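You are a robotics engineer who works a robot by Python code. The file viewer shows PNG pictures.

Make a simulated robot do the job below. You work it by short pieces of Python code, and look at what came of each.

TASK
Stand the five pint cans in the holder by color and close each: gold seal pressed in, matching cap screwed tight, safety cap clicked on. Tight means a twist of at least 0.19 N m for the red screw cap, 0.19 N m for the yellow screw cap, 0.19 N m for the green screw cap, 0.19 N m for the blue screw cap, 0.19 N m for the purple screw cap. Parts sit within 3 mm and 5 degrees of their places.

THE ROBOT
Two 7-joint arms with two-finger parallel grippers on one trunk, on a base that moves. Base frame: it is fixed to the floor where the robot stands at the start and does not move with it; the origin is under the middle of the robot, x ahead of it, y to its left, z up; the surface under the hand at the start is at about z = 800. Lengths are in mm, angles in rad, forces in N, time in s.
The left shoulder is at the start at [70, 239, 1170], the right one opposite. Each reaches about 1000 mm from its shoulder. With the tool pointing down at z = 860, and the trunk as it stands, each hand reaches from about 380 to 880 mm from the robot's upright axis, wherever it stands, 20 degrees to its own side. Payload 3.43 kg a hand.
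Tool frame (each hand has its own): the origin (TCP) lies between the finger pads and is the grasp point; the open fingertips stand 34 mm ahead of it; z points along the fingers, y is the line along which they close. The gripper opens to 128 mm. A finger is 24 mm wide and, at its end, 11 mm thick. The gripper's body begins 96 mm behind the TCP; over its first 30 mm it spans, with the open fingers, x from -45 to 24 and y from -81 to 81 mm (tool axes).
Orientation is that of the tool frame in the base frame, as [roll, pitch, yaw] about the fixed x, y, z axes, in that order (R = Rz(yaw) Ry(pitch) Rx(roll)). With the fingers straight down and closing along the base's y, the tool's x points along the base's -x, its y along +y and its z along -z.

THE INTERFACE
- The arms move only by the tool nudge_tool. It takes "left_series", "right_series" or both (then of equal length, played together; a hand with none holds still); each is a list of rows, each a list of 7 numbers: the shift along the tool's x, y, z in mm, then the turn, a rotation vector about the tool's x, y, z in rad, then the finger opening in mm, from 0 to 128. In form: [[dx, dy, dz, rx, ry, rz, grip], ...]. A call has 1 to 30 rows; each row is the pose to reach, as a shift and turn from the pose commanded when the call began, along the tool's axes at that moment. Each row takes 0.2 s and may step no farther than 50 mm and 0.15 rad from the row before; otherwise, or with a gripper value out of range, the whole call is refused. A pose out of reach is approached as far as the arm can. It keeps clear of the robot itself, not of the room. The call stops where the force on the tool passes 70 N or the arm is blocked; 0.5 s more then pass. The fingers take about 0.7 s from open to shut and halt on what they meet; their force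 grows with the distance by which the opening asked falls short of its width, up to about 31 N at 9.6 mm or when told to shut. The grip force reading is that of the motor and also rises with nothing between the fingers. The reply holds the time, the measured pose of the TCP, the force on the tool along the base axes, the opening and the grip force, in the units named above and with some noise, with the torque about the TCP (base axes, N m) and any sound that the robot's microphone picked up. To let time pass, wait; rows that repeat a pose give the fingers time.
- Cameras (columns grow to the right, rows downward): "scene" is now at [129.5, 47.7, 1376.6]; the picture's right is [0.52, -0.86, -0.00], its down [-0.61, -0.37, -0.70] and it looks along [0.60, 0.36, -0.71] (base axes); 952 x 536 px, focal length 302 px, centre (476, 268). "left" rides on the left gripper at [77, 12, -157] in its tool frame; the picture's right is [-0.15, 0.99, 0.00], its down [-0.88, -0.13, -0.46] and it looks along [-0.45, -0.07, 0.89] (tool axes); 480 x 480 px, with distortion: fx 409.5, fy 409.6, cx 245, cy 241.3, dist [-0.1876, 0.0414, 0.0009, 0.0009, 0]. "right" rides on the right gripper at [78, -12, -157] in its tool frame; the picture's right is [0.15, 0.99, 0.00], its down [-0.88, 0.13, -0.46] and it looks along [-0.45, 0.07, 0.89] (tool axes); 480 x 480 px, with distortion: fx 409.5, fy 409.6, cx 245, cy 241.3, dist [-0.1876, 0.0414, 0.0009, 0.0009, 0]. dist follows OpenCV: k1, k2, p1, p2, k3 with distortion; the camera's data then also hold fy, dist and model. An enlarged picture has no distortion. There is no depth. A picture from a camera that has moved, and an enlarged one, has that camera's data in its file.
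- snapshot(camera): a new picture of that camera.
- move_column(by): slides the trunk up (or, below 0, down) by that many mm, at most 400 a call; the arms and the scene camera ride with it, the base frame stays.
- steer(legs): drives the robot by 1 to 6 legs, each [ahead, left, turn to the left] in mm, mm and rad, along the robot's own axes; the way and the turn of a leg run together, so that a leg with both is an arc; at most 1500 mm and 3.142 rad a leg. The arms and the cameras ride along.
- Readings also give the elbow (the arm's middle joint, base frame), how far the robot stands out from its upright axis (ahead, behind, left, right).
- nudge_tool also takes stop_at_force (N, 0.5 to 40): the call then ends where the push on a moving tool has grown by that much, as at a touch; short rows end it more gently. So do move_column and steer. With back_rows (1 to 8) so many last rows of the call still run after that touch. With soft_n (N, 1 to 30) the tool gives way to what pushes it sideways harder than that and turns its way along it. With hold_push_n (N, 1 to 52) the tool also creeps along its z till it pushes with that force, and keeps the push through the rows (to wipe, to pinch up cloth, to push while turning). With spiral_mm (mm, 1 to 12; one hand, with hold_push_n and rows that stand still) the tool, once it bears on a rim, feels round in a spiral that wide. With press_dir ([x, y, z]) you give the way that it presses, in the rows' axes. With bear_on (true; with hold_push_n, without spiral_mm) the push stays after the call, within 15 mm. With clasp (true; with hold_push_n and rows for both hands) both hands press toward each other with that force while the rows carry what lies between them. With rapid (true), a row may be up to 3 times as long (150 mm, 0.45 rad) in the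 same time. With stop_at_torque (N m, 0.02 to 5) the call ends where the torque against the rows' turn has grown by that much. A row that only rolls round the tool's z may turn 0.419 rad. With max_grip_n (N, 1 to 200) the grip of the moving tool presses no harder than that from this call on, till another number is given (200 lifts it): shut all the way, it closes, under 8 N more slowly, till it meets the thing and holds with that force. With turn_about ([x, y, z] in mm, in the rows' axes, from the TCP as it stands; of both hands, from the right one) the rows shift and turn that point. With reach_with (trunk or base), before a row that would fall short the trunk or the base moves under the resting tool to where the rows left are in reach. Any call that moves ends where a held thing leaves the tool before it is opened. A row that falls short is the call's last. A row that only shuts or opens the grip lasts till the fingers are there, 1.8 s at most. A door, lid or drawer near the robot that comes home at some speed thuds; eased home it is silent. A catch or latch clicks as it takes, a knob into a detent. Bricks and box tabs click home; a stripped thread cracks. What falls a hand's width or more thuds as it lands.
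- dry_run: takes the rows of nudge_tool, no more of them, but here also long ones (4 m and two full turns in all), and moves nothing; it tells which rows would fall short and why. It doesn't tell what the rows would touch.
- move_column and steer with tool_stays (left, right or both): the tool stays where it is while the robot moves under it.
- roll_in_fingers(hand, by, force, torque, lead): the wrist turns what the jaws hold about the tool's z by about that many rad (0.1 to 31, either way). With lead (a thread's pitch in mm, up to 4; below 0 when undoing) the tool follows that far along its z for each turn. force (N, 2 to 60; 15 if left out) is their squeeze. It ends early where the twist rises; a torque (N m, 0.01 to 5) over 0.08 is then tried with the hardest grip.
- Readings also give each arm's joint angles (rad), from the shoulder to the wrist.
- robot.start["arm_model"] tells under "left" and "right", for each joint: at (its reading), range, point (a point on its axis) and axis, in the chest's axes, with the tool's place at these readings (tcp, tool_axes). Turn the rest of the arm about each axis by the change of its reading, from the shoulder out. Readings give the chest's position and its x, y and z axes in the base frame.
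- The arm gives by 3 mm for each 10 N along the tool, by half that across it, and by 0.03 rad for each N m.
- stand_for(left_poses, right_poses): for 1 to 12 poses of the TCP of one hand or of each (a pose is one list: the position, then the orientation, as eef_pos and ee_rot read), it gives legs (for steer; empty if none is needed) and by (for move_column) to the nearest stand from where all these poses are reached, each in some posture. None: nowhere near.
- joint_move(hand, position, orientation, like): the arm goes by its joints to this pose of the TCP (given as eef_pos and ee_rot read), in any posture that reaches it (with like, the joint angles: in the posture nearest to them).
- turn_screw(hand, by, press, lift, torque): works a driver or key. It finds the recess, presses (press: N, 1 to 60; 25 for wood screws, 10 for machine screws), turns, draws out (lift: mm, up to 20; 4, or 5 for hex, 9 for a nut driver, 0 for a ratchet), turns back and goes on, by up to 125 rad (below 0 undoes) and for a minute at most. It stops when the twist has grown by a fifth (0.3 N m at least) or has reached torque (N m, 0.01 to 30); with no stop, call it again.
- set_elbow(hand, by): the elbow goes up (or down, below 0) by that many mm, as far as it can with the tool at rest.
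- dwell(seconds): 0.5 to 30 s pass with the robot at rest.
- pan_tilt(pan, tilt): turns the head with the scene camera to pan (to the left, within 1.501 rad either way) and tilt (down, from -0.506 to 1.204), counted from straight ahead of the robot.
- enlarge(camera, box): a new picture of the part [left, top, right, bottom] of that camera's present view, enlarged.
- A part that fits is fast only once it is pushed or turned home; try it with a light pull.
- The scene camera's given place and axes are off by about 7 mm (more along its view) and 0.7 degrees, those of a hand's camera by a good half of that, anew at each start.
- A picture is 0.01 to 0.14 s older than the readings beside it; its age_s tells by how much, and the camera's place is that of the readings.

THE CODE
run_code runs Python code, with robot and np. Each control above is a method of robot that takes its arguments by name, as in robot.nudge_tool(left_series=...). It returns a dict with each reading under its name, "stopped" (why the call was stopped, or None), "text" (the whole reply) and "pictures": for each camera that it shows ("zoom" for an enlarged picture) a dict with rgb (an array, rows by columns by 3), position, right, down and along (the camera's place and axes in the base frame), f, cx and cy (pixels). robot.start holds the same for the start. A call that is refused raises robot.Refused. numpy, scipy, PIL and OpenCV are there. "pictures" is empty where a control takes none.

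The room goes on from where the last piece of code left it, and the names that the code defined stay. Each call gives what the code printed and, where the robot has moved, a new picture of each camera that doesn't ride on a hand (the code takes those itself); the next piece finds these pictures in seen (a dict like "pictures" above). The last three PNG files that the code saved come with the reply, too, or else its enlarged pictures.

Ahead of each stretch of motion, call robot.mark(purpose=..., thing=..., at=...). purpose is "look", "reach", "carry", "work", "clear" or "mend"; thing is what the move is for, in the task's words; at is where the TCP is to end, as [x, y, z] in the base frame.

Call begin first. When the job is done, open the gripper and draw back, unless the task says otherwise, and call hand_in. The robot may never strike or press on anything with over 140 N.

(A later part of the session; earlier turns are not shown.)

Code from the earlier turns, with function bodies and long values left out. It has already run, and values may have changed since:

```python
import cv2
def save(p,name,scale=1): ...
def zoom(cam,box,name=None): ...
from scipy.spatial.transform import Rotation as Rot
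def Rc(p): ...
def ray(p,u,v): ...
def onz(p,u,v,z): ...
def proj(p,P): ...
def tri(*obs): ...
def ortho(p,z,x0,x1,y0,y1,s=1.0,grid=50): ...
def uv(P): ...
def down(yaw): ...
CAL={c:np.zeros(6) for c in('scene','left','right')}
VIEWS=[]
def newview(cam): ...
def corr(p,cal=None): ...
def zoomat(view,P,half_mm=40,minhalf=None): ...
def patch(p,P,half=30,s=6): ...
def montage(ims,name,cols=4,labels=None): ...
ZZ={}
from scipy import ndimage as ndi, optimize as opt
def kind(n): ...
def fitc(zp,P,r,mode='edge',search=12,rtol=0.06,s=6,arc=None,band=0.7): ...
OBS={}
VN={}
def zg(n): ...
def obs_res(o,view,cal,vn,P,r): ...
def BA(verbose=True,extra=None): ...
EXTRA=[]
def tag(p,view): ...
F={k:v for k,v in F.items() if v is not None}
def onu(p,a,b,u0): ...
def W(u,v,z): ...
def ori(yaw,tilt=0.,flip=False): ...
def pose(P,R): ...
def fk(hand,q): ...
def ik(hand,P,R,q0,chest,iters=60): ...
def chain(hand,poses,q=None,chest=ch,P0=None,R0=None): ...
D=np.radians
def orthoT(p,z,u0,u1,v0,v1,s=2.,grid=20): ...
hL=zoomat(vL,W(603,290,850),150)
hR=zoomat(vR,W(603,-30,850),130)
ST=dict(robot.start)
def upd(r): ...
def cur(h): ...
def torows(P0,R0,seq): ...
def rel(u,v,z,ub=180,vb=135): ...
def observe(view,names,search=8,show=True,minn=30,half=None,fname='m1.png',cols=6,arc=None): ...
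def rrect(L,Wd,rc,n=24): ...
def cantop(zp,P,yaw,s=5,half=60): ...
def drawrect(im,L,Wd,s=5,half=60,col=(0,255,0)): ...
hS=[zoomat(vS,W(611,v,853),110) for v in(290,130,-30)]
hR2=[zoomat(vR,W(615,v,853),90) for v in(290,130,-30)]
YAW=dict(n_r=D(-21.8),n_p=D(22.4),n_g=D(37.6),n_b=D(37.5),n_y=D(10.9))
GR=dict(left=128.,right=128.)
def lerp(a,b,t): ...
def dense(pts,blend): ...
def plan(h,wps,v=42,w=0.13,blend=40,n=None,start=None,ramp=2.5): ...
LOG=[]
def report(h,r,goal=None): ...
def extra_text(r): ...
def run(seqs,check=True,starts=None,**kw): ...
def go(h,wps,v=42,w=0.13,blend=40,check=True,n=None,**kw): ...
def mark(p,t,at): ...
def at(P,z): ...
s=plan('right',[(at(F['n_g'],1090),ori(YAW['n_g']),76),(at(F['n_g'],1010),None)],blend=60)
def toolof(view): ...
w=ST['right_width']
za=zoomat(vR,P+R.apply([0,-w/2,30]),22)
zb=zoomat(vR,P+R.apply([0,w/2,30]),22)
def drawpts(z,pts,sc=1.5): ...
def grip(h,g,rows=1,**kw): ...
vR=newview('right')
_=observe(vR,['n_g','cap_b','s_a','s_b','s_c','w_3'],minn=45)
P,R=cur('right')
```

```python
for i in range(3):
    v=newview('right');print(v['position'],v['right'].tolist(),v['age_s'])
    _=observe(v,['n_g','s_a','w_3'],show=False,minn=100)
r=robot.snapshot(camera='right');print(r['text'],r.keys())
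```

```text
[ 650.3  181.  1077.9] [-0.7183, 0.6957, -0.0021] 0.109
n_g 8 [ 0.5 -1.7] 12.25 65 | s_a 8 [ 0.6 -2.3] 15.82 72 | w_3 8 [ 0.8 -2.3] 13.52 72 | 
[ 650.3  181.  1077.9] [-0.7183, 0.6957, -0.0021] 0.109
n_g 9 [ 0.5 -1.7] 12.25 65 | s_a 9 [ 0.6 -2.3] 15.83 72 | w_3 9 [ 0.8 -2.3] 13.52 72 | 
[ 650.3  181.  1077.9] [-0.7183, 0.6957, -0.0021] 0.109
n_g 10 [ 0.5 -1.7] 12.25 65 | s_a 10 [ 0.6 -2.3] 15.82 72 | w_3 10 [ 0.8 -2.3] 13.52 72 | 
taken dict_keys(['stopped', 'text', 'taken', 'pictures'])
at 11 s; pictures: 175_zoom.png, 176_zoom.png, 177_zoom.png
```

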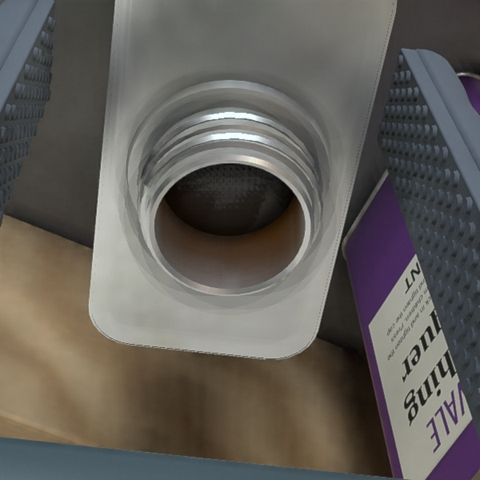

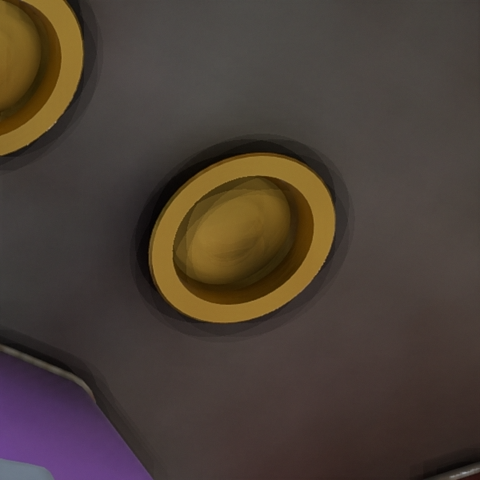

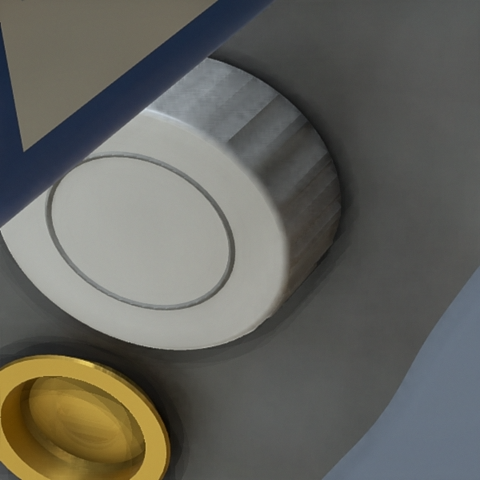

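```python
r=grip('right',0)
vR=newview('right');vR['tool']=cur('right');print(vR['position'],vR['right'].tolist())
F['n_gh']=F['n_g'].copy()
_=observe(vR,['n_gh','cap_b','s_a','s_b','w_3'],minn=45,show=False)
OBS.pop(('n_gh',vR['vid']),None)
P,R=cur('right');print('neck in tool',R.inv().apply(_['n_gh']['c']-P))
save(vR,'R.png',2)
```

```text
right: uvz [744.2 -15.6 922.1] w 45.8 gf 31.1 F [0.3, -0.3, 0.4] T [0.05, 0.01, -0.01] q [ 1.43  0.61 -1.61  1.85 -1.72  1.49 -2.2 ] elbow [ 601. -324. 1192.]
stopped None
   >> right joints allow a turn about the tool's z of: [5.411, -0.698]
[ 650.3  181.1 1077.9] [-0.7188, 0.6952, -0.0027]
n_gh 11 [ 1.2 -2.2] 12.3 65 | cap_b 11 [ 0.2 -2.1] 18.85 64 | s_a 11 [ 0.4 -1.9] 15.84 71 | s_b 11 [ 0.4 -2. ] 15.84 71 | w_3 11 [ 0.9 -2.2] 13.54 72 | 
neck in tool [  0.41  -2.39 -34.3 ]
at 12 s; pictures: scene, R.png
```

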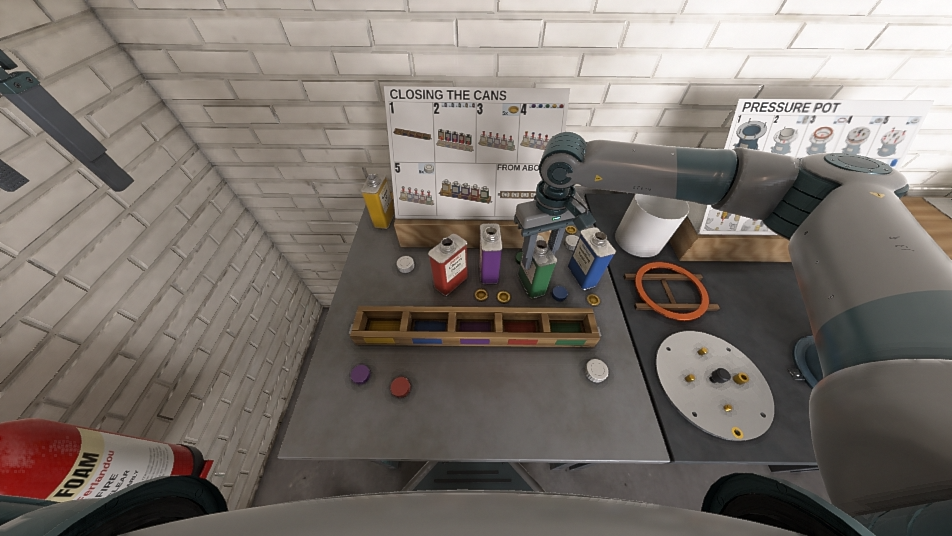

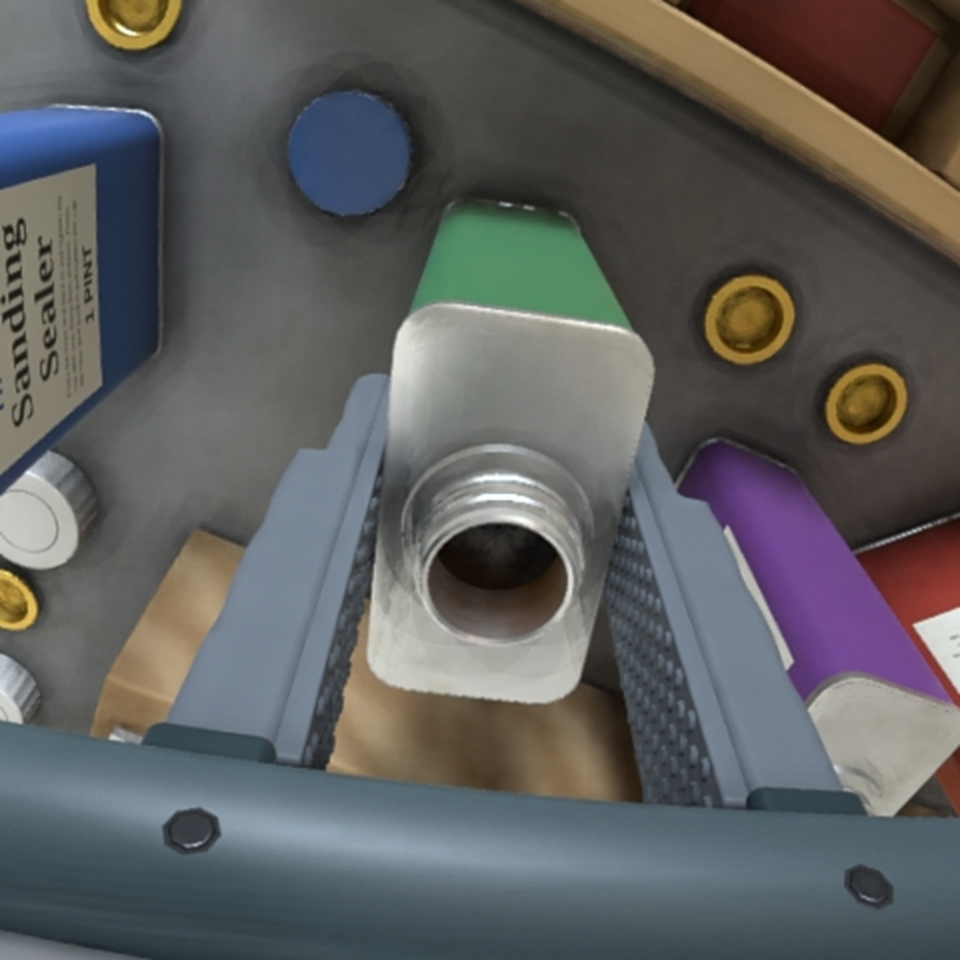

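```python
w=ST['right_width']
za=zoomat(vR,P+R.apply([0,0,0]),50)
zb=zoomat(vR,P+R.apply([12,0,-60]),45)
pts=[P+R.apply([12,sg*(w/2+t),zz]) for sg in(-1,1) for zz in(34,14,-6,-26,-46,-66,-80) for t in(0,)]
montage([drawpts(za,pts),drawpts(zb,pts)],'m1.png',2)
# same for earlier open view: plane x=12 rectified
def toolplane(z,tool,x=12,s=5):
    P,R=tool;ys=np.arange(-70,70,1/s);zs=np.arange(45,-95,-1/s);B,A=np.meshgrid(zs,ys,indexing='ij')
    X=P+R.apply(np.stack([np.full_like(A,x),A,B],-1).reshape(-1,3)).reshape(A.shape+(3,))
    m=proj(corr(z),X).astype(np.float32);im=cv2.remap(np.ascontiguousarray(z['rgb']),m[...,0],m[...,1],cv2.INTER_CUBIC)
    for y in range(-60,61,10): im[::4,int((y+70)*s)]=(0,255,0)
    for zz in(34,0,-40): im[int((45-zz)*s),::4]=(0,255,0)
    return im
montage([toolplane(VIEWS[7],VIEWS[7]['tool']),toolplane(vR,vR['tool'])],'m2.png',2)
```

```text
at 12 s; pictures: m1.png, m2.png
```

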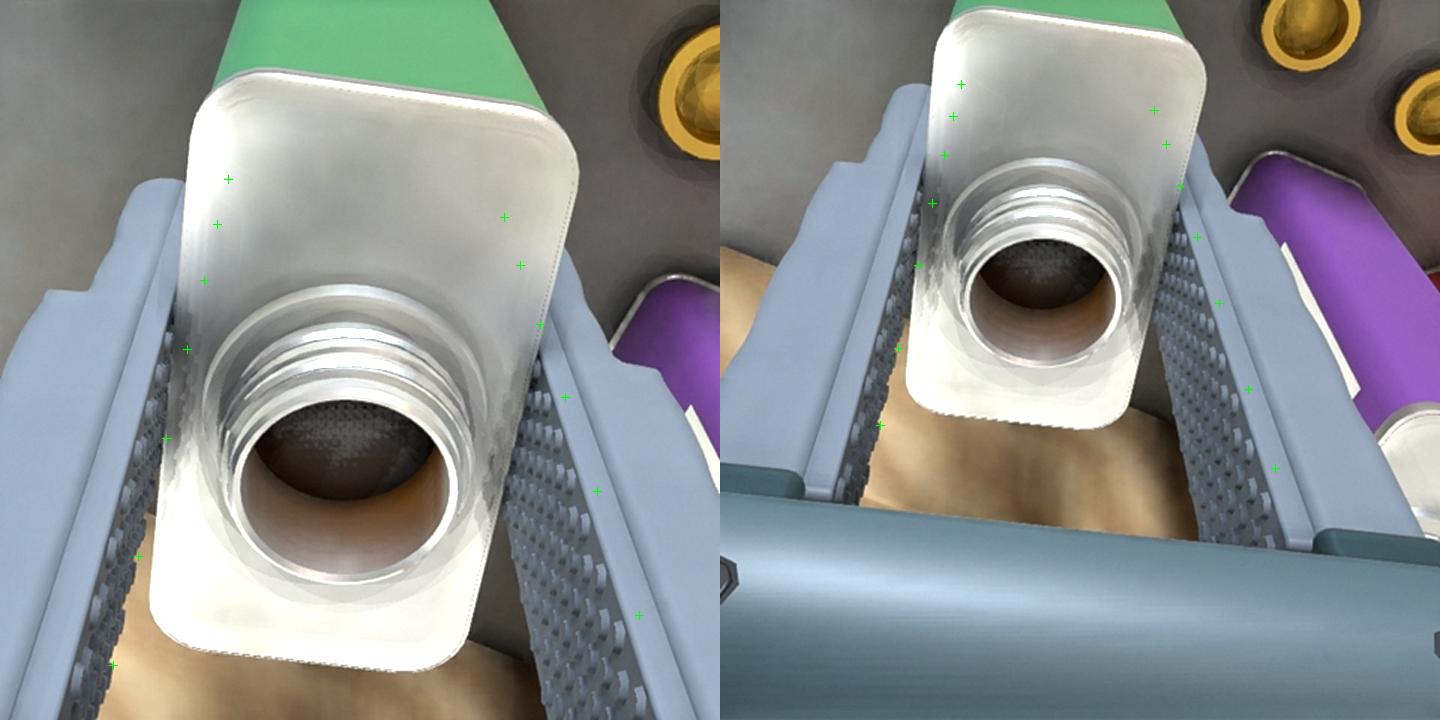

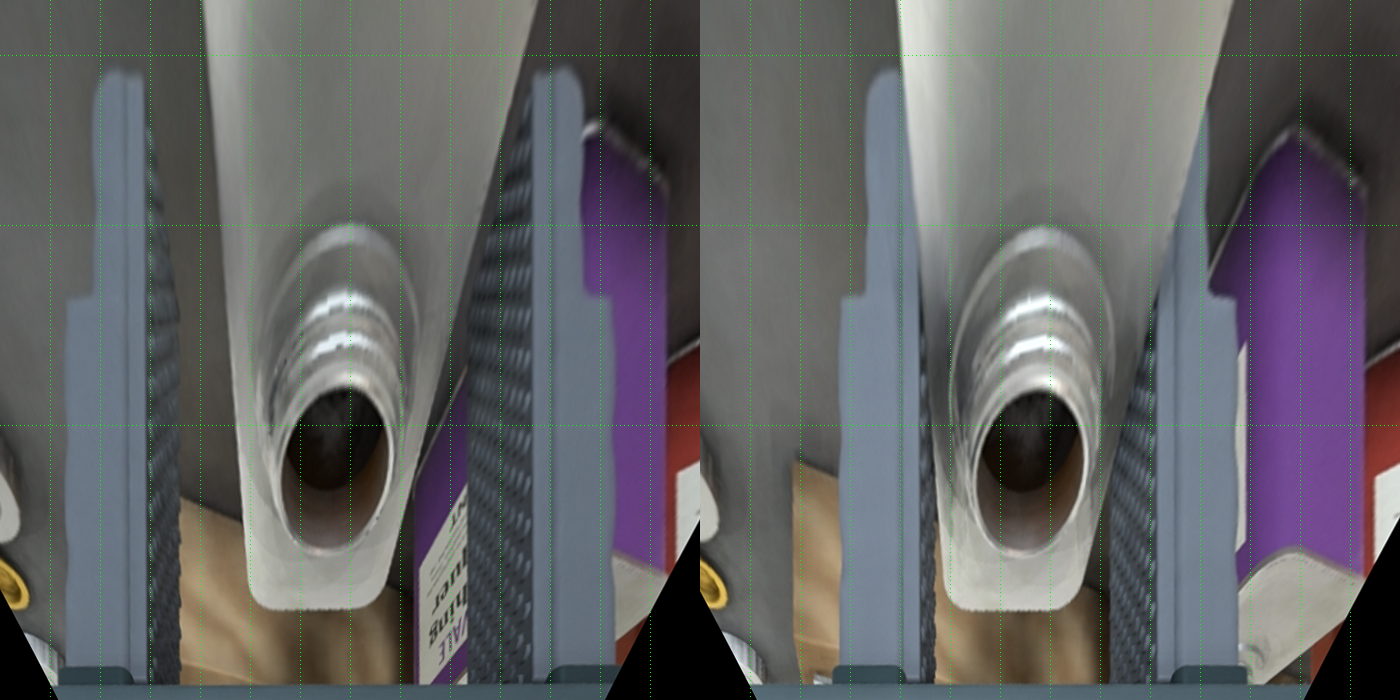

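```python
for i in(6,7,11):
    v=VIEWS[i];P,R=v['tool'];print(i,R.inv().apply(v['position']-P),(R.inv().as_matrix()@v['Rm']).T.round(4).tolist())
P,R=np.array(robot.start['right_eef_pos']),Rot.from_euler('xyz',robot.start['right_ee_rot']);v=VIEWS[2];v['tool']=(P,R);print(R.inv().apply(v['position']-P),(R.inv().as_matrix()@v['Rm']).T.round(4).tolist())
montage([toolplane(VIEWS[i],VIEWS[i]['tool']) for i in(6,7)],'m2.png',2)
montage([cv2.resize(VIEWS[i]['rgb'][160:440],None,fx=2,fy=2) for i in(6,7)],'m1.png',1)
```

```text
6 [  78.89  -12.15 -154.47] [[0.1465, 0.9892, -0.0016], [-0.8797, 0.1296, -0.4576], [-0.4524, 0.0685, 0.8891]]
7 [  78.4   -13.48 -156.02] [[0.1473, 0.9891, 0.0019], [-0.8813, 0.1321, -0.4537], [-0.4491, 0.0651, 0.8911]]
11 [  78.59  -13.68 -155.94] [[0.145, 0.9894, 0.0008], [-0.8811, 0.1295, -0.4548], [-0.4501, 0.0652, 0.8906]]
[  78.95  -11.7  -156.  ] [[0.1473, 0.9891, -0.0023], [-0.8807, 0.1301, -0.4555], [-0.4503, 0.0691, 0.8902]]
at 12 s; pictures: m2.png, m1.png
```

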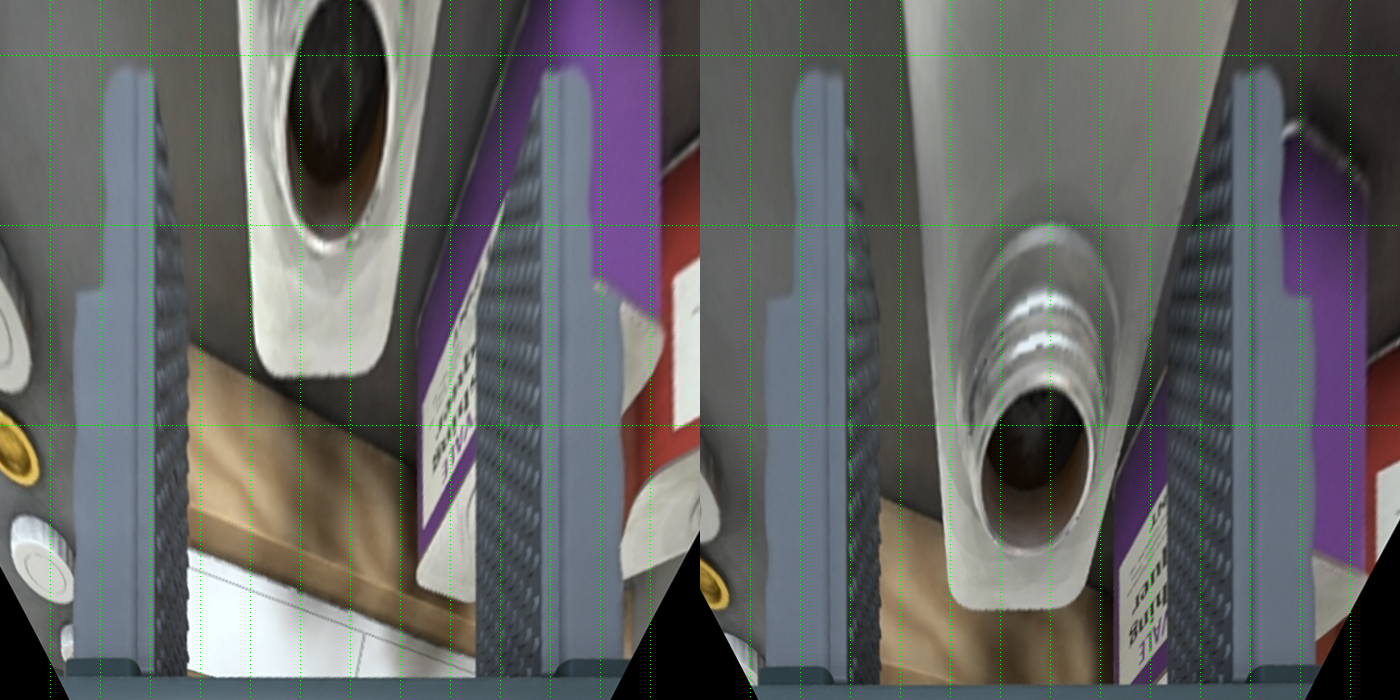

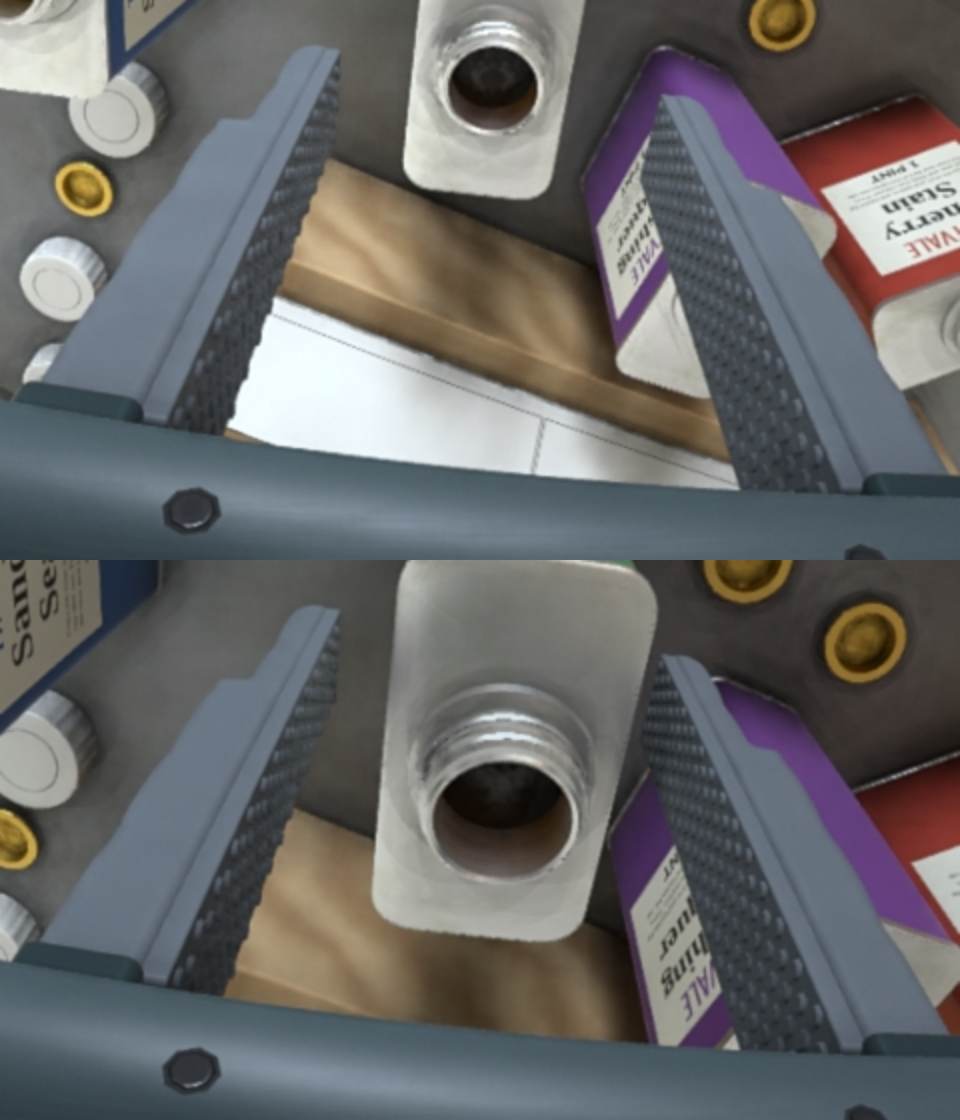

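```python
def orth(M):
    u_,s_,v_=np.linalg.svd(M);return u_@v_
MOUNT=dict(right=(np.array([78.,-12,-157]),orth(np.array([[0.147,0.989,0],[-0.881,0.131,-0.455],[-0.45,0.067,0.890]]).T)),
           left=(np.array([77.,12,-157]),orth(np.array([[-0.147,0.989,0],[-0.881,-0.131,-0.455],[-0.45,-0.067,0.890]]).T)))
def tie(p,tool):
    P,R=tool;t,M=MOUNT[p['cam']];Rm=R.as_matrix()@M
    p.setdefault('Rrep',Rc(p));p['Rfix']=Rm@orth(p['Rrep']).T;p['Rm']=Rm;p['position']=P+R.apply(t);p['tool']=tool
    p['right'],p['down'],p['along']=Rm.T
def E(p,e): return np.array(p,float),Rot.from_euler('xyz',e)
VIEWS[1]['tool']=E(robot.start['left_eef_pos'],robot.start['left_ee_rot'])
VIEWS[4]['tool']=cur('left');VIEWS[5]['tool']=E([633.6,397.9,1201.4],[-3.141,-0.002,-2.79])
for i in(1,2,4,5,6,7,11): tie(VIEWS[i],VIEWS[i]['tool'])
def fixzoom(z,view):
    if 'Rfix' in view and not z.get('fixed'):
        for k in('right','down','along'): z[k]=view['Rfix']@z[k]
        z['position']=view['position'];z['Rm']=view['Rm'];z['fixed']=True
    return z
for z in list(ZZ.values())+[hL,hR]+hR2: fixzoom(z,VIEWS[z['vid']])
_nv=newview;_za=zoomat
def newview(cam):
    p=_nv(cam)
    if cam!='scene': tie(p,cur(cam))
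    return p
def zoomat(view,P,half_mm=40,minhalf=None):
    z=_za(view,P,half_mm,minhalf)
    return None if z is None else fixzoom(z,view)
BA(['n_g','n_b','n_p','n_r','n_y'])
print({k:(v[:3].round(1),(v[3:]*1e3).round(1)) for k,v in VN.items()})
montage([toolplane(VIEWS[i],VIEWS[i]['tool']) for i in(6,11)],'m2.png',2)
_=observe(vR,['n_gh'],minn=100,show=False);P,R=cur('right');print('neck in tool',R.inv().apply(_['n_gh']['c']-P))
```

```text
Traceback (most recent call last):
  File "code24", line 18, in <module>
    for z in list(ZZ.values())+[hL,hR]+hR2: fixzoom(z,VIEWS[z['vid']])
                                                            ~^^^^^^^
TypeError: 'NoneType' object is not subscriptable
at 12 s; pictures: none, as the robot has not moved
```

```python
for z in list(ZZ.values())+[hL,hR]+hR2:
    if z is not None: fixzoom(z,VIEWS[z['vid']])
_nv=newview;_za=zoomat
def newview(cam):
    p=_nv(cam)
    if cam!='scene': tie(p,cur(cam))
    return p
def zoomat(view,P,half_mm=40,minhalf=None):
    z=_za(view,P,half_mm,minhalf)
    return None if z is None else fixzoom(z,view)
BA(['n_g','n_b','n_p','n_r','n_y'])
print({k:(v[:3].round(1),(v[3:]*1e3).round(1)) for k,v in VN.items()})
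montage([toolplane(VIEWS[i],VIEWS[i]['tool']) for i in(6,11)],'m2.png',2)
_=observe(vR,['n_gh'],minn=100,show=False);P,R=cur('right');print('neck in tool',R.inv().apply(_['n_gh']['c']-P))
```

```text
cost 69.8 nobs 213
scene [ 6.1   0.14 -7.7 ] [-9.78  4.58  1.2 ] sd [1.11 1.49 1.59 1.48 1.61 1.5 ]
left [-1.82  2.83 -1.07] [ 7.27  0.79 -6.25] sd [1.08 1.32 1.75 1.88 1.53 1.48]
right [-1.45 -5.2   1.73] [-1.64 -1.59  3.04] sd [0.86 1.12 1.75 1.24 1.18 1.27]
{'cap': (819.5, 1.9), 'n': (957.0, 1.9), 's': (811.1, 1.9), 'w': (824.1, 1.9)} {'cap': 18.66, 'n': 12.21, 's': 15.8, 'w': 13.47}
n_b [774.75 118.52 957.02] [0.88 0.99] [ 768.57 -153.61]
n_g [703.23 238.13 957.02] [0.79 0.92] [742.26 -16.75]
n_p [705.34 354.15 957.02] [0.8  0.89] [783.93  91.56]
n_r [639.03 434.49 957.02] [0.79 0.84] [749.09 189.72]
n_y [787.38 717.07 957.02] [1.12 0.96] [985.14 404.52]
{0: (array([-0.1, -0.1,  0.1]), array([-0.3,  0.2,  0.2])), 1: (array([-0.1,  0.1, -0.1]), array([-0.1, -0.8, -0.7])), 2: (array([ 0.1, -0.1, -0.1]), array([ 0.3,  0.5, -0.2])), 3: (array([ 0.2,  0.1, -0.1]), array([-0.2,  0.1, -0.1])), 4: (array([ 0.1, -0.1,  0.1]), array([0.4, 0.8, 0.5])), 5: (array([ 0.1, -0. ,  0.1]), array([-0.2, -0.5, -0.1])), 6: (array([ 0.1, -0.5,  0.4]), array([0.1, 0.6, 0.5])), 7: (array([-0.1,  0.4, -0.3]), array([ 0.2,  0. , -0.9])), 11: (array([-0.2,  0.1, -0. ]), array([-0.4, -0.7,  0.8]))}
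n_gh 11 [-0.7 -2.1] 12.28 66 | 
neck in tool [  1.93  -1.16 -34.3 ]
at 12 s; pictures: m2.png
```

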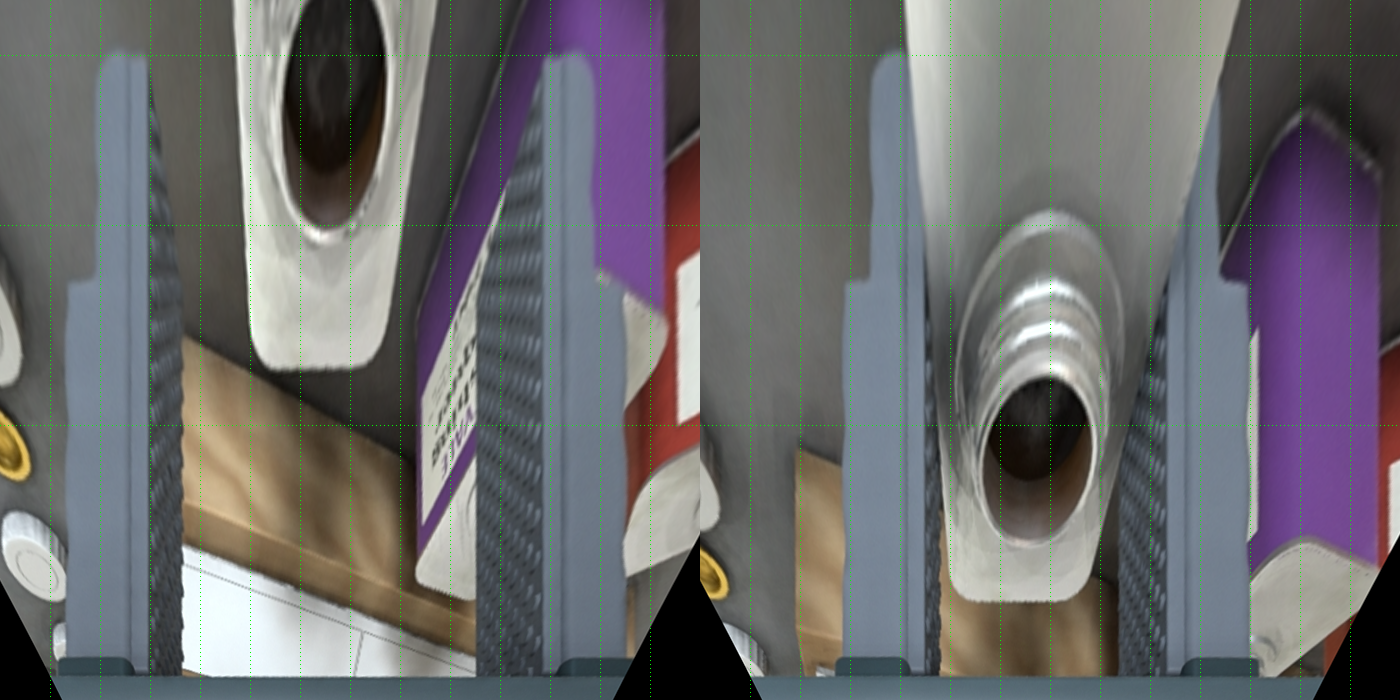

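```python
import inspect,types
def finger_rays(view,w,zs=(20,-20,-70)):
    "rays (mount frame) to the front inner edges of both fingers"
    P,R=view['tool'];q=corr(view);out=[]
    g=view['rgb'].astype(np.float32).mean(2)
    for z0 in zs:
        pair=[]
        for sg in(-1,1):
            ys=sg*(w/2+np.arange(-3,6,0.05));zz=z0+np.arange(-5,5,0.5);A,B=np.meshgrid(ys,zz,indexing='ij')
            X=P+R.apply(np.stack([np.full_like(A,12),A,B],-1).reshape(-1,3)).reshape(A.shape+(3,))
            m=proj(q,X);pr=ndi.map_coordinates(g,[m[...,1],m[...,0]],order=3).mean(1)
            d=ndi.gaussian_filter1d(pr,4,order=1);y=ys[d.argmax()]
            Xp=P+R.apply([12,y,z0]);dm=(Xp-q['position'])@Rc(q);pair.append(dm/np.linalg.norm(dm));print(z0,round(y,2),end='; ')
        out.append(pair)
    print();return np.array(out)
def add_finger(cam,rays):
    t,M=MOUNT[cam]
    def fn(c):
        O=t+M@c[:3];Dm=rays@(M@Rot.from_rotvec(c[3:]).as_matrix()).T
        X=O+Dm*((12-O[0])/Dm[...,0])[...,None]
        return X[...,1].mean(1)/0.2
    EXTRA.append((fn,[('c',cam)]))
fr=finger_rays(VIEWS[6],75.5,(-20,-45,-70));add_finger('right',fr)
# looser per-view pose noise
co=BA.__code__
BA.__code__=co.replace(co_consts=tuple((0.6,0.6,0.6,0.0015,0.0015,0.0015) if c==(.25,.25,.25,.0008,.0008,.0008) else c for c in co.co_consts))
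print([c for c in BA.__code__.co_consts if isinstance(c,tuple) and len(c)==6])
BA(['n_g','n_b','n_p','n_r','n_y'])
print({k:(v[:3].round(1),(v[3:]*1e3).round(1)) for k,v in VN.items()})
def corrv(p):  # with the view's own fitted pose error
    return corr(p,CAL[p['cam']]+VN.get(p['vid'],np.zeros(6)))
ZH=849
montage([orthoT(corrv(h),ZH,570,660,v-110,v+110,3.4,10) for h,v in zip(hS,(290,130,-30))]+[orthoT(corrv(hL),ZH,570,660,180,400,3.4,10),orthoT(corrv(hR),ZH,570,660,-140,80,3.4,10),orthoT(corrv(hR2[0]),ZH,570,660,180,400,3.4,10)],'m2.png',2)
```

```text
-20 -40.5; -20 38.6; -45 -40.5; -45 38.55; -70 -40.45; -70 38.55; 
[(4, 4, 6, 0.007, 0.007, 0.007), (2.5, 2.5, 3, 0.004, 0.004, 0.004), (0.6, 0.6, 0.6, 0.0015, 0.0015, 0.0015), (1, 1, 1, 1000.0, 1000.0, 1000.0)]
cost 45.7 nobs 213
scene [ 4.82 -0.48 -7.34] [-9.33  4.59  0.85] sd [1.36 1.74 1.93 2.28 2.49 2.43]
left [-0.7   2.48 -1.19] [ 6.47 -0.   -6.33] sd [1.27 1.45 1.86 2.07 1.93 1.99]
right [-0.48 -4.57  1.72] [-1.54 -1.75  2.73] sd [0.25 1.31 1.87 1.44 1.47 1.79]
{'cap': (820.0, 2.0), 'n': (957.5, 2.0), 's': (811.7, 2.1), 'w': (824.7, 2.1)} {'cap': 18.65, 'n': 12.2, 's': 15.79, 'w': 13.46}
n_b [774.57 119.64 957.54] [1.09 0.89] [ 768.78 -152.5 ]
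n_g [702.99 239.12 957.54] [0.94 0.84] [742.38 -15.74]
n_p [705.05 355.09 957.54] [0.92 0.87] [783.98  92.54]
n_r [638.78 435.33 957.54] [0.89 0.89] [749.15 190.6 ]
n_y [786.81 717.51 957.54] [1.23 1.38] [984.76 405.13]
{0: (array([-0. , -0.2,  0. ]), array([-0.9,  0.6,  0.3])), 1: (array([-0.1,  0.2, -0.3]), array([ 0.4, -0.9, -1.3])), 2: (array([ 0.2, -0.2, -0.4]), array([ 0.5,  0.7, -0.3])), 3: (array([ 0.5,  0.2, -0.3]), array([-0.8,  0.2, -0.1])), 4: (array([ 0.1, -0.1,  0.2]), array([0.5, 0.9, 0.4])), 5: (array([ 0.3, -0.3,  0.2]), array([-0.2, -0.8, -0.3])), 6: (array([ 0. , -0.7,  0.6]), array([-0.8,  0.3,  0.8])), 7: (array([-0.2,  0.6, -0.3]), array([ 0.7,  0.1, -1.1])), 11: (array([-0.4,  0.3,  0. ]), array([-0.4, -0.6,  1.2]))}
at 12 s; pictures: m2.png
```

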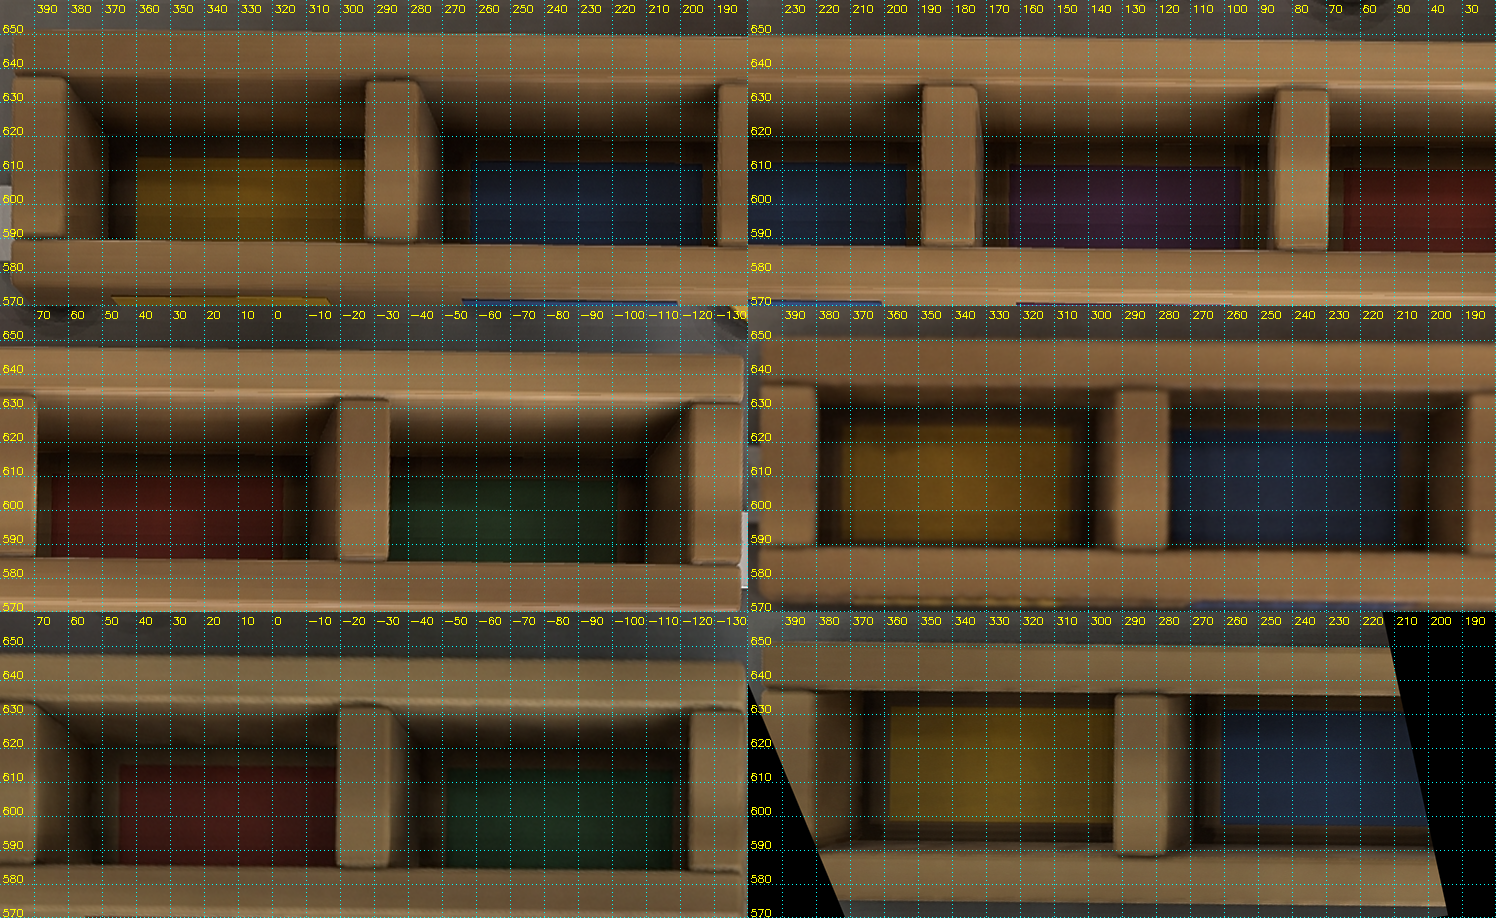

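```python
HY=D(19.37)
PK=dict(y=W(613.0,336.1,849),b=W(611.9,232.5,849),p=W(610.7,129.0,849),r=W(609.6,25.4,849),g=W(608.5,-78.3,849))
_=observe(vR,['n_gh'],minn=100,show=False);P,R=cur('right');off=R.inv().apply(_['n_gh']['c']-P);print('neck in tool',off)
Rp=ori(HY-D(90));T=PK['g']-Rp.apply([off[0],0,0])
mark('carry','green can',at(T,925))
r=go('right',[(at(P,995),None),(at(T,995),Rp),(at(T,975),None)],v=32,w=0.13,blend=28)
vR=newview('right');save(vR,'R.png',2)
vS=newview('scene');z=zoomat(vS,at(PK['g'],860),80);save(z,'c.png')
```

```text
n_gh 11 [-0.9 -0.9] 12.31 66 | 
neck in tool [  1.33  -0.09 -34.3 ]
right: uvz [609.7 -79.1 974.3] w 45.8 gf 31.0 F [0.3, 0.6, -3.7] T [-0.01, 0.0, -0.02] q [ 1.46  0.87 -1.55  2.33 -1.67  1.58 -0.1 ] elbow [ 538. -409. 1213.]
   err uvz [ 1.2  0.5 -0.7] rot(mrad) [-7.  -2.5  7.1]
rows 20 t 16.3 stopped None
   >> right joints allow a turn about the tool's z of: [3.142, -2.793]
at 16 s; pictures: scene, R.png, c.png
```

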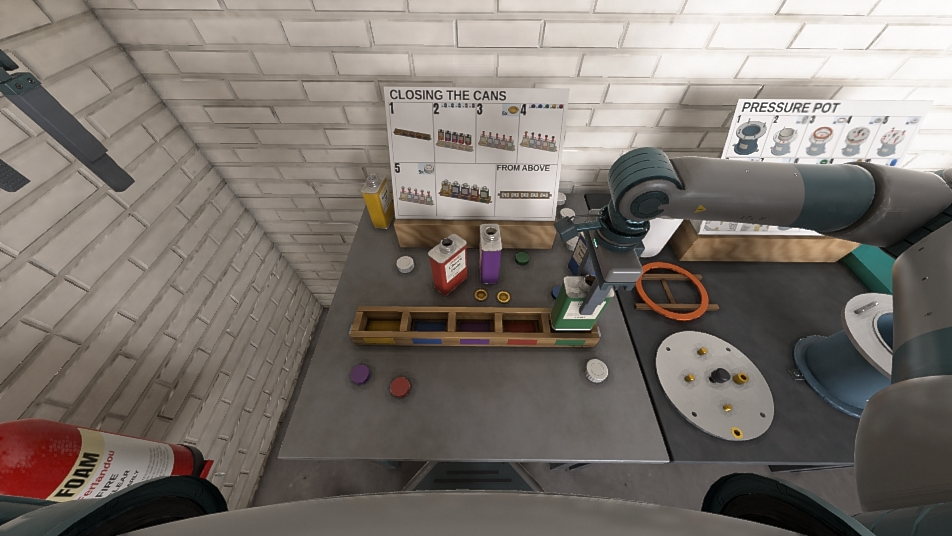

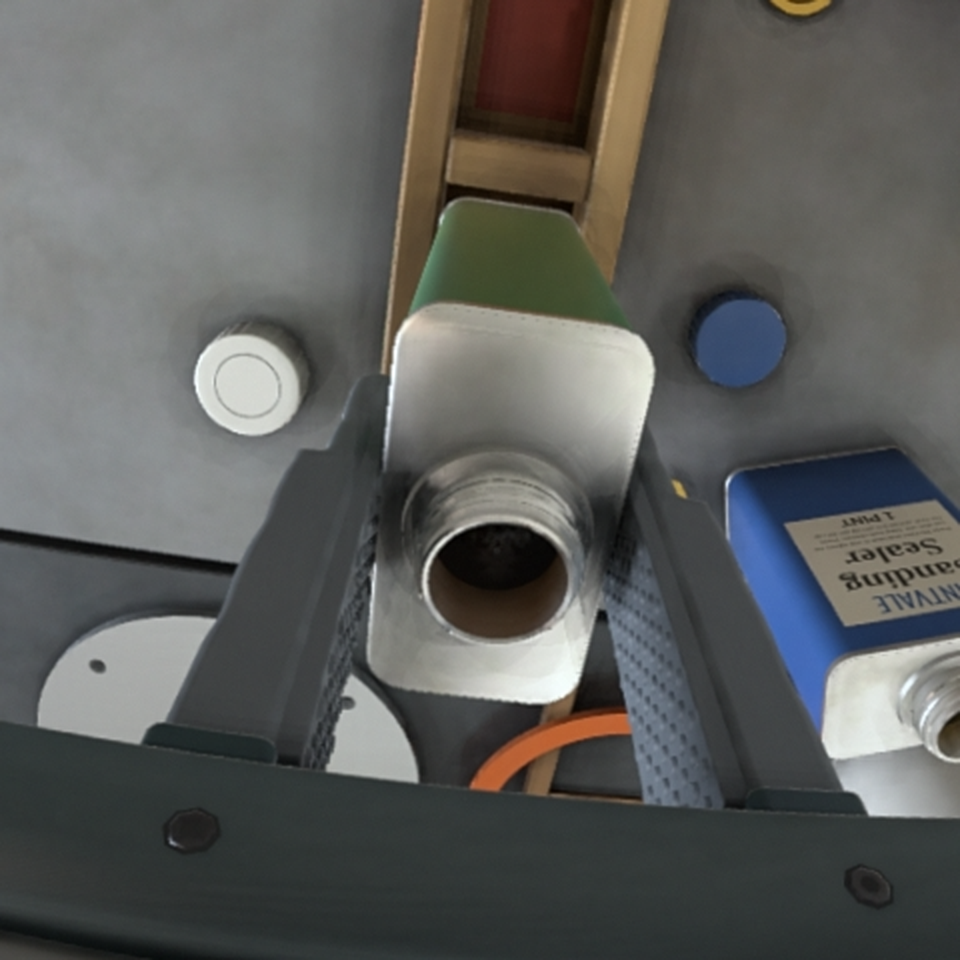

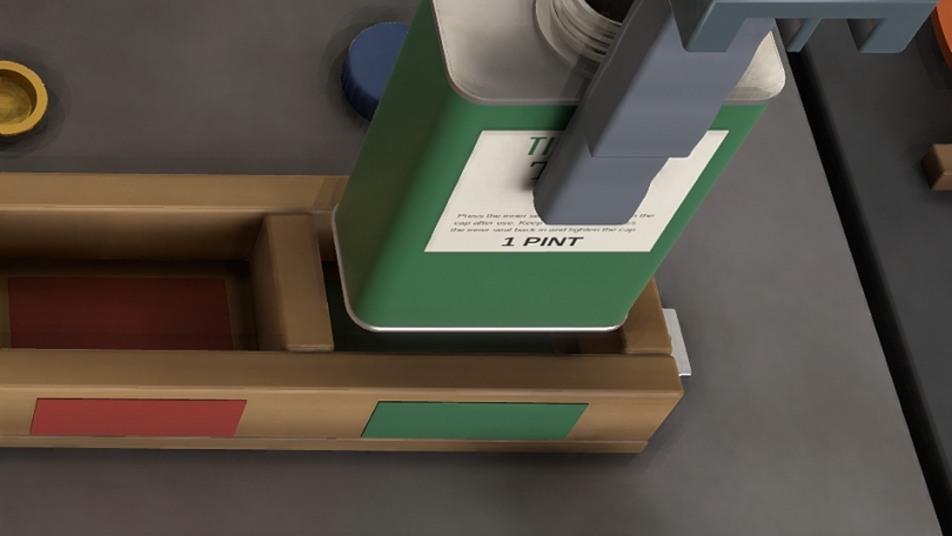

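```python
_=observe(vR,['w_r','cap_b'],minn=45,show=False)
BA(False)
Hb=np.array([np.cos(HY),np.sin(HY),0]);Ha=np.array([-np.sin(HY),np.cos(HY),0])
def hortho(q,C,z,a0,a1,b0,b1,s=10):
    A,B=np.meshgrid(np.arange(a1,a0,-1/s),np.arange(b0,b1,1/s),indexing='ij')
    m=proj(q,at(C,z)+A[...,None]*Ha+B[...,None]*Hb).astype(np.float32)
    return cv2.remap(np.ascontiguousarray(q['rgb']),m[...,0],m[...,1],cv2.INTER_CUBIC)
def outline(L,Wd,rc):
    pts=[]
    for sa,sb,t0 in[(1,1,0),(-1,1,90),(-1,-1,180),(1,-1,270)]:
        t=np.radians(np.linspace(t0,t0+90,10));pts.append(np.c_[sa*(L/2-rc)+rc*np.cos(t),sb*(Wd/2-rc)+rc*np.sin(t)])
    p=np.concatenate(pts);p=np.r_[p,p[:1]];s=np.r_[0,np.cumsum(np.hypot(*np.diff(p,axis=0).T))];t=np.arange(0,s[-1],1.0)
    return np.c_[np.interp(t,s,p[:,0]),np.interp(t,s,p[:,1])]
def pocketcheck(view,C,zb,name='m1.png',a0=15,a1=85):
    z=zoomat(view,C+Ha*50,42);q=corr(z);s=10;ims=[]
    for zz,ol in((849,np.r_[outline(88.4,47.5,.1),outline(88.4,47.5,.1)+[103.6,0]]),(zb,outline(86,45.8,8))):
        im=hortho(q,C,zz,a0,a1,-36,36,s);im=np.clip(im*1.3,0,255).astype(np.uint8)
        for a,b in ol: cv2.circle(im,(int(round((b+36)*s)),int(round((a1-a)*s))),1,(0,255,255),-1)
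        ims.append(im)
    montage(ims,name,2,['rim plane, 10 px/mm, up=+v right=+u','can bottom plane']);return z
P,R=cur('right');zb=P[2]-117.5+1
pz=pocketcheck(vR,PK['g'],zb)
B=P+R.apply([off[0],0,117.5]);print('predicted bottom centre a,b',(B-PK['g'])@Ha,(B-PK['g'])@Hb)
```

```text
w_r 12 [1. 3.] 13.39 72 | cap_b 12 [0.7 2.7] 18.05 56 | 
cost 53.4 nobs 219
scene [ 4.91 -1.15 -6.41] [-9.25  4.    0.25] sd [1.34 1.66 1.8  2.28 2.44 2.38]
left [-0.05  2.89 -0.79] [ 6.31  0.6  -7.1 ] sd [1.16 1.41 1.84 2.06 1.89 1.92]
right [-0.53 -3.44  2.56] [-1.84 -1.27  1.91] sd [0.24 1.04 1.75 1.42 1.41 1.68]
{'cap': (819.7, 2.0), 'n': (957.2, 2.0), 's': (811.3, 2.0), 'w': (824.3, 2.0)} {'cap': 18.61, 'n': 12.2, 's': 15.79, 'w': 13.46}
predicted bottom centre a,b -0.2783199805326727 1.524437581488063
at 16 s; pictures: m1.png
```

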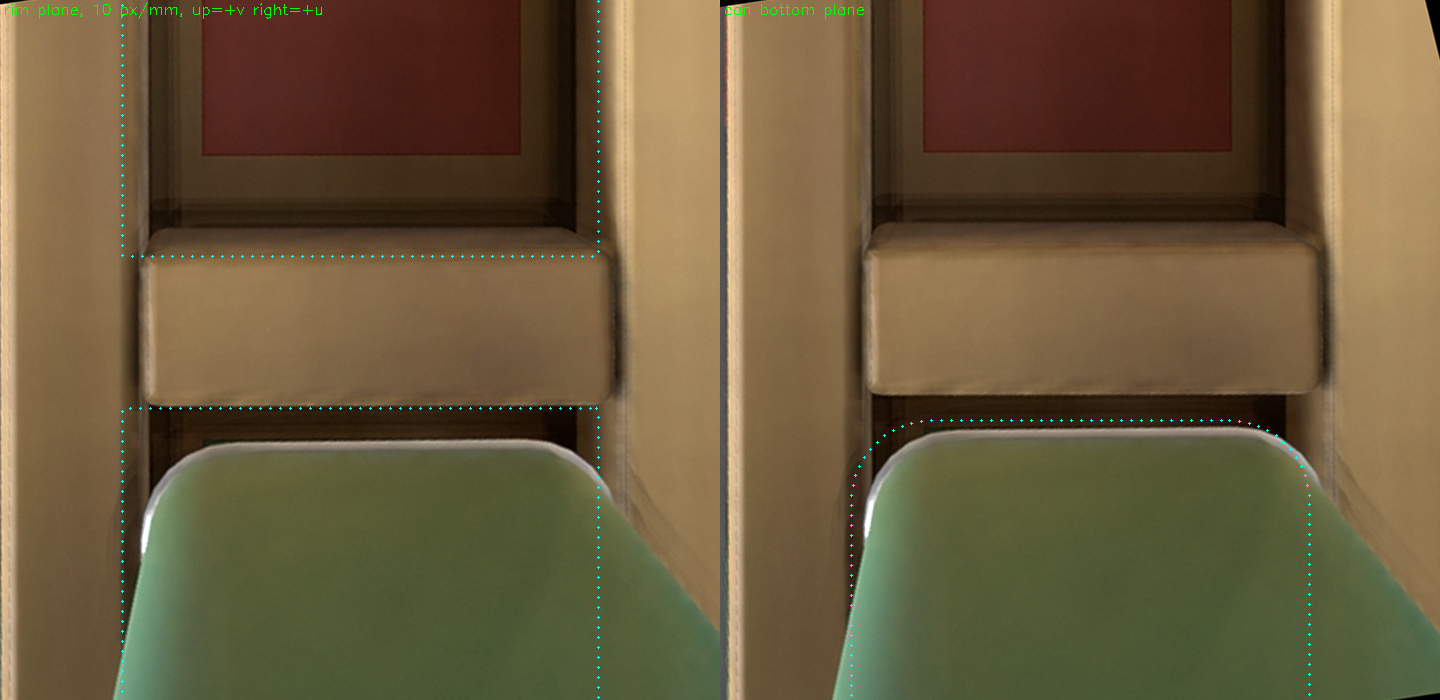

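```python
def insert_can(h,da,db,Rp,offs,zfloor=809.5,extra=2.0,f=7):
    P,R=cur(h);B=P+R.apply(offs)+Ha*da+Hb*db
    tcp=lambda z:at(B,z)-Rp.apply(offs)
    z0=B[2];zs=[max(852.5,z0-4),851,848.5,845]+list(np.arange(840,zfloor+4,-5))+[zfloor+2,zfloor,zfloor-extra]
    return run({h:[(tcp(z),Rp,GR[h]) for z in zs]},stop_at_force=f)
r=insert_can('right',1.2,0.6,Rp,[off[0],0,117.5])
```

```text
right: uvz [610.1 -78.6 930.7] w 45.8 gf 31.2 F [-0.1, -0.1, -4.0] T [-0.02, -0.01, -0.01] q [ 1.37  0.87 -1.58  2.31 -1.78  1.54 -0.11] elbow [ 534. -409. 1182.]
   err uvz [-0.5  0.1  5.7] rot(mrad) [-2.   1.6 -0.9]
rows 13 t 19.6 stopped stopped in row 13 (right hand): the force on the tool changed by as much as was asked; the commanded pose now lies on the row's line, as far along as the tool got
   >> right joints allow a turn about the tool's z of: [3.142, -2.793]
   >> stopped in row 13 (right hand): the force on the tool changed by as much as was asked; the commanded pose now lies on the row's line, as far along as the tool got
at 20 s; pictures: scene
```

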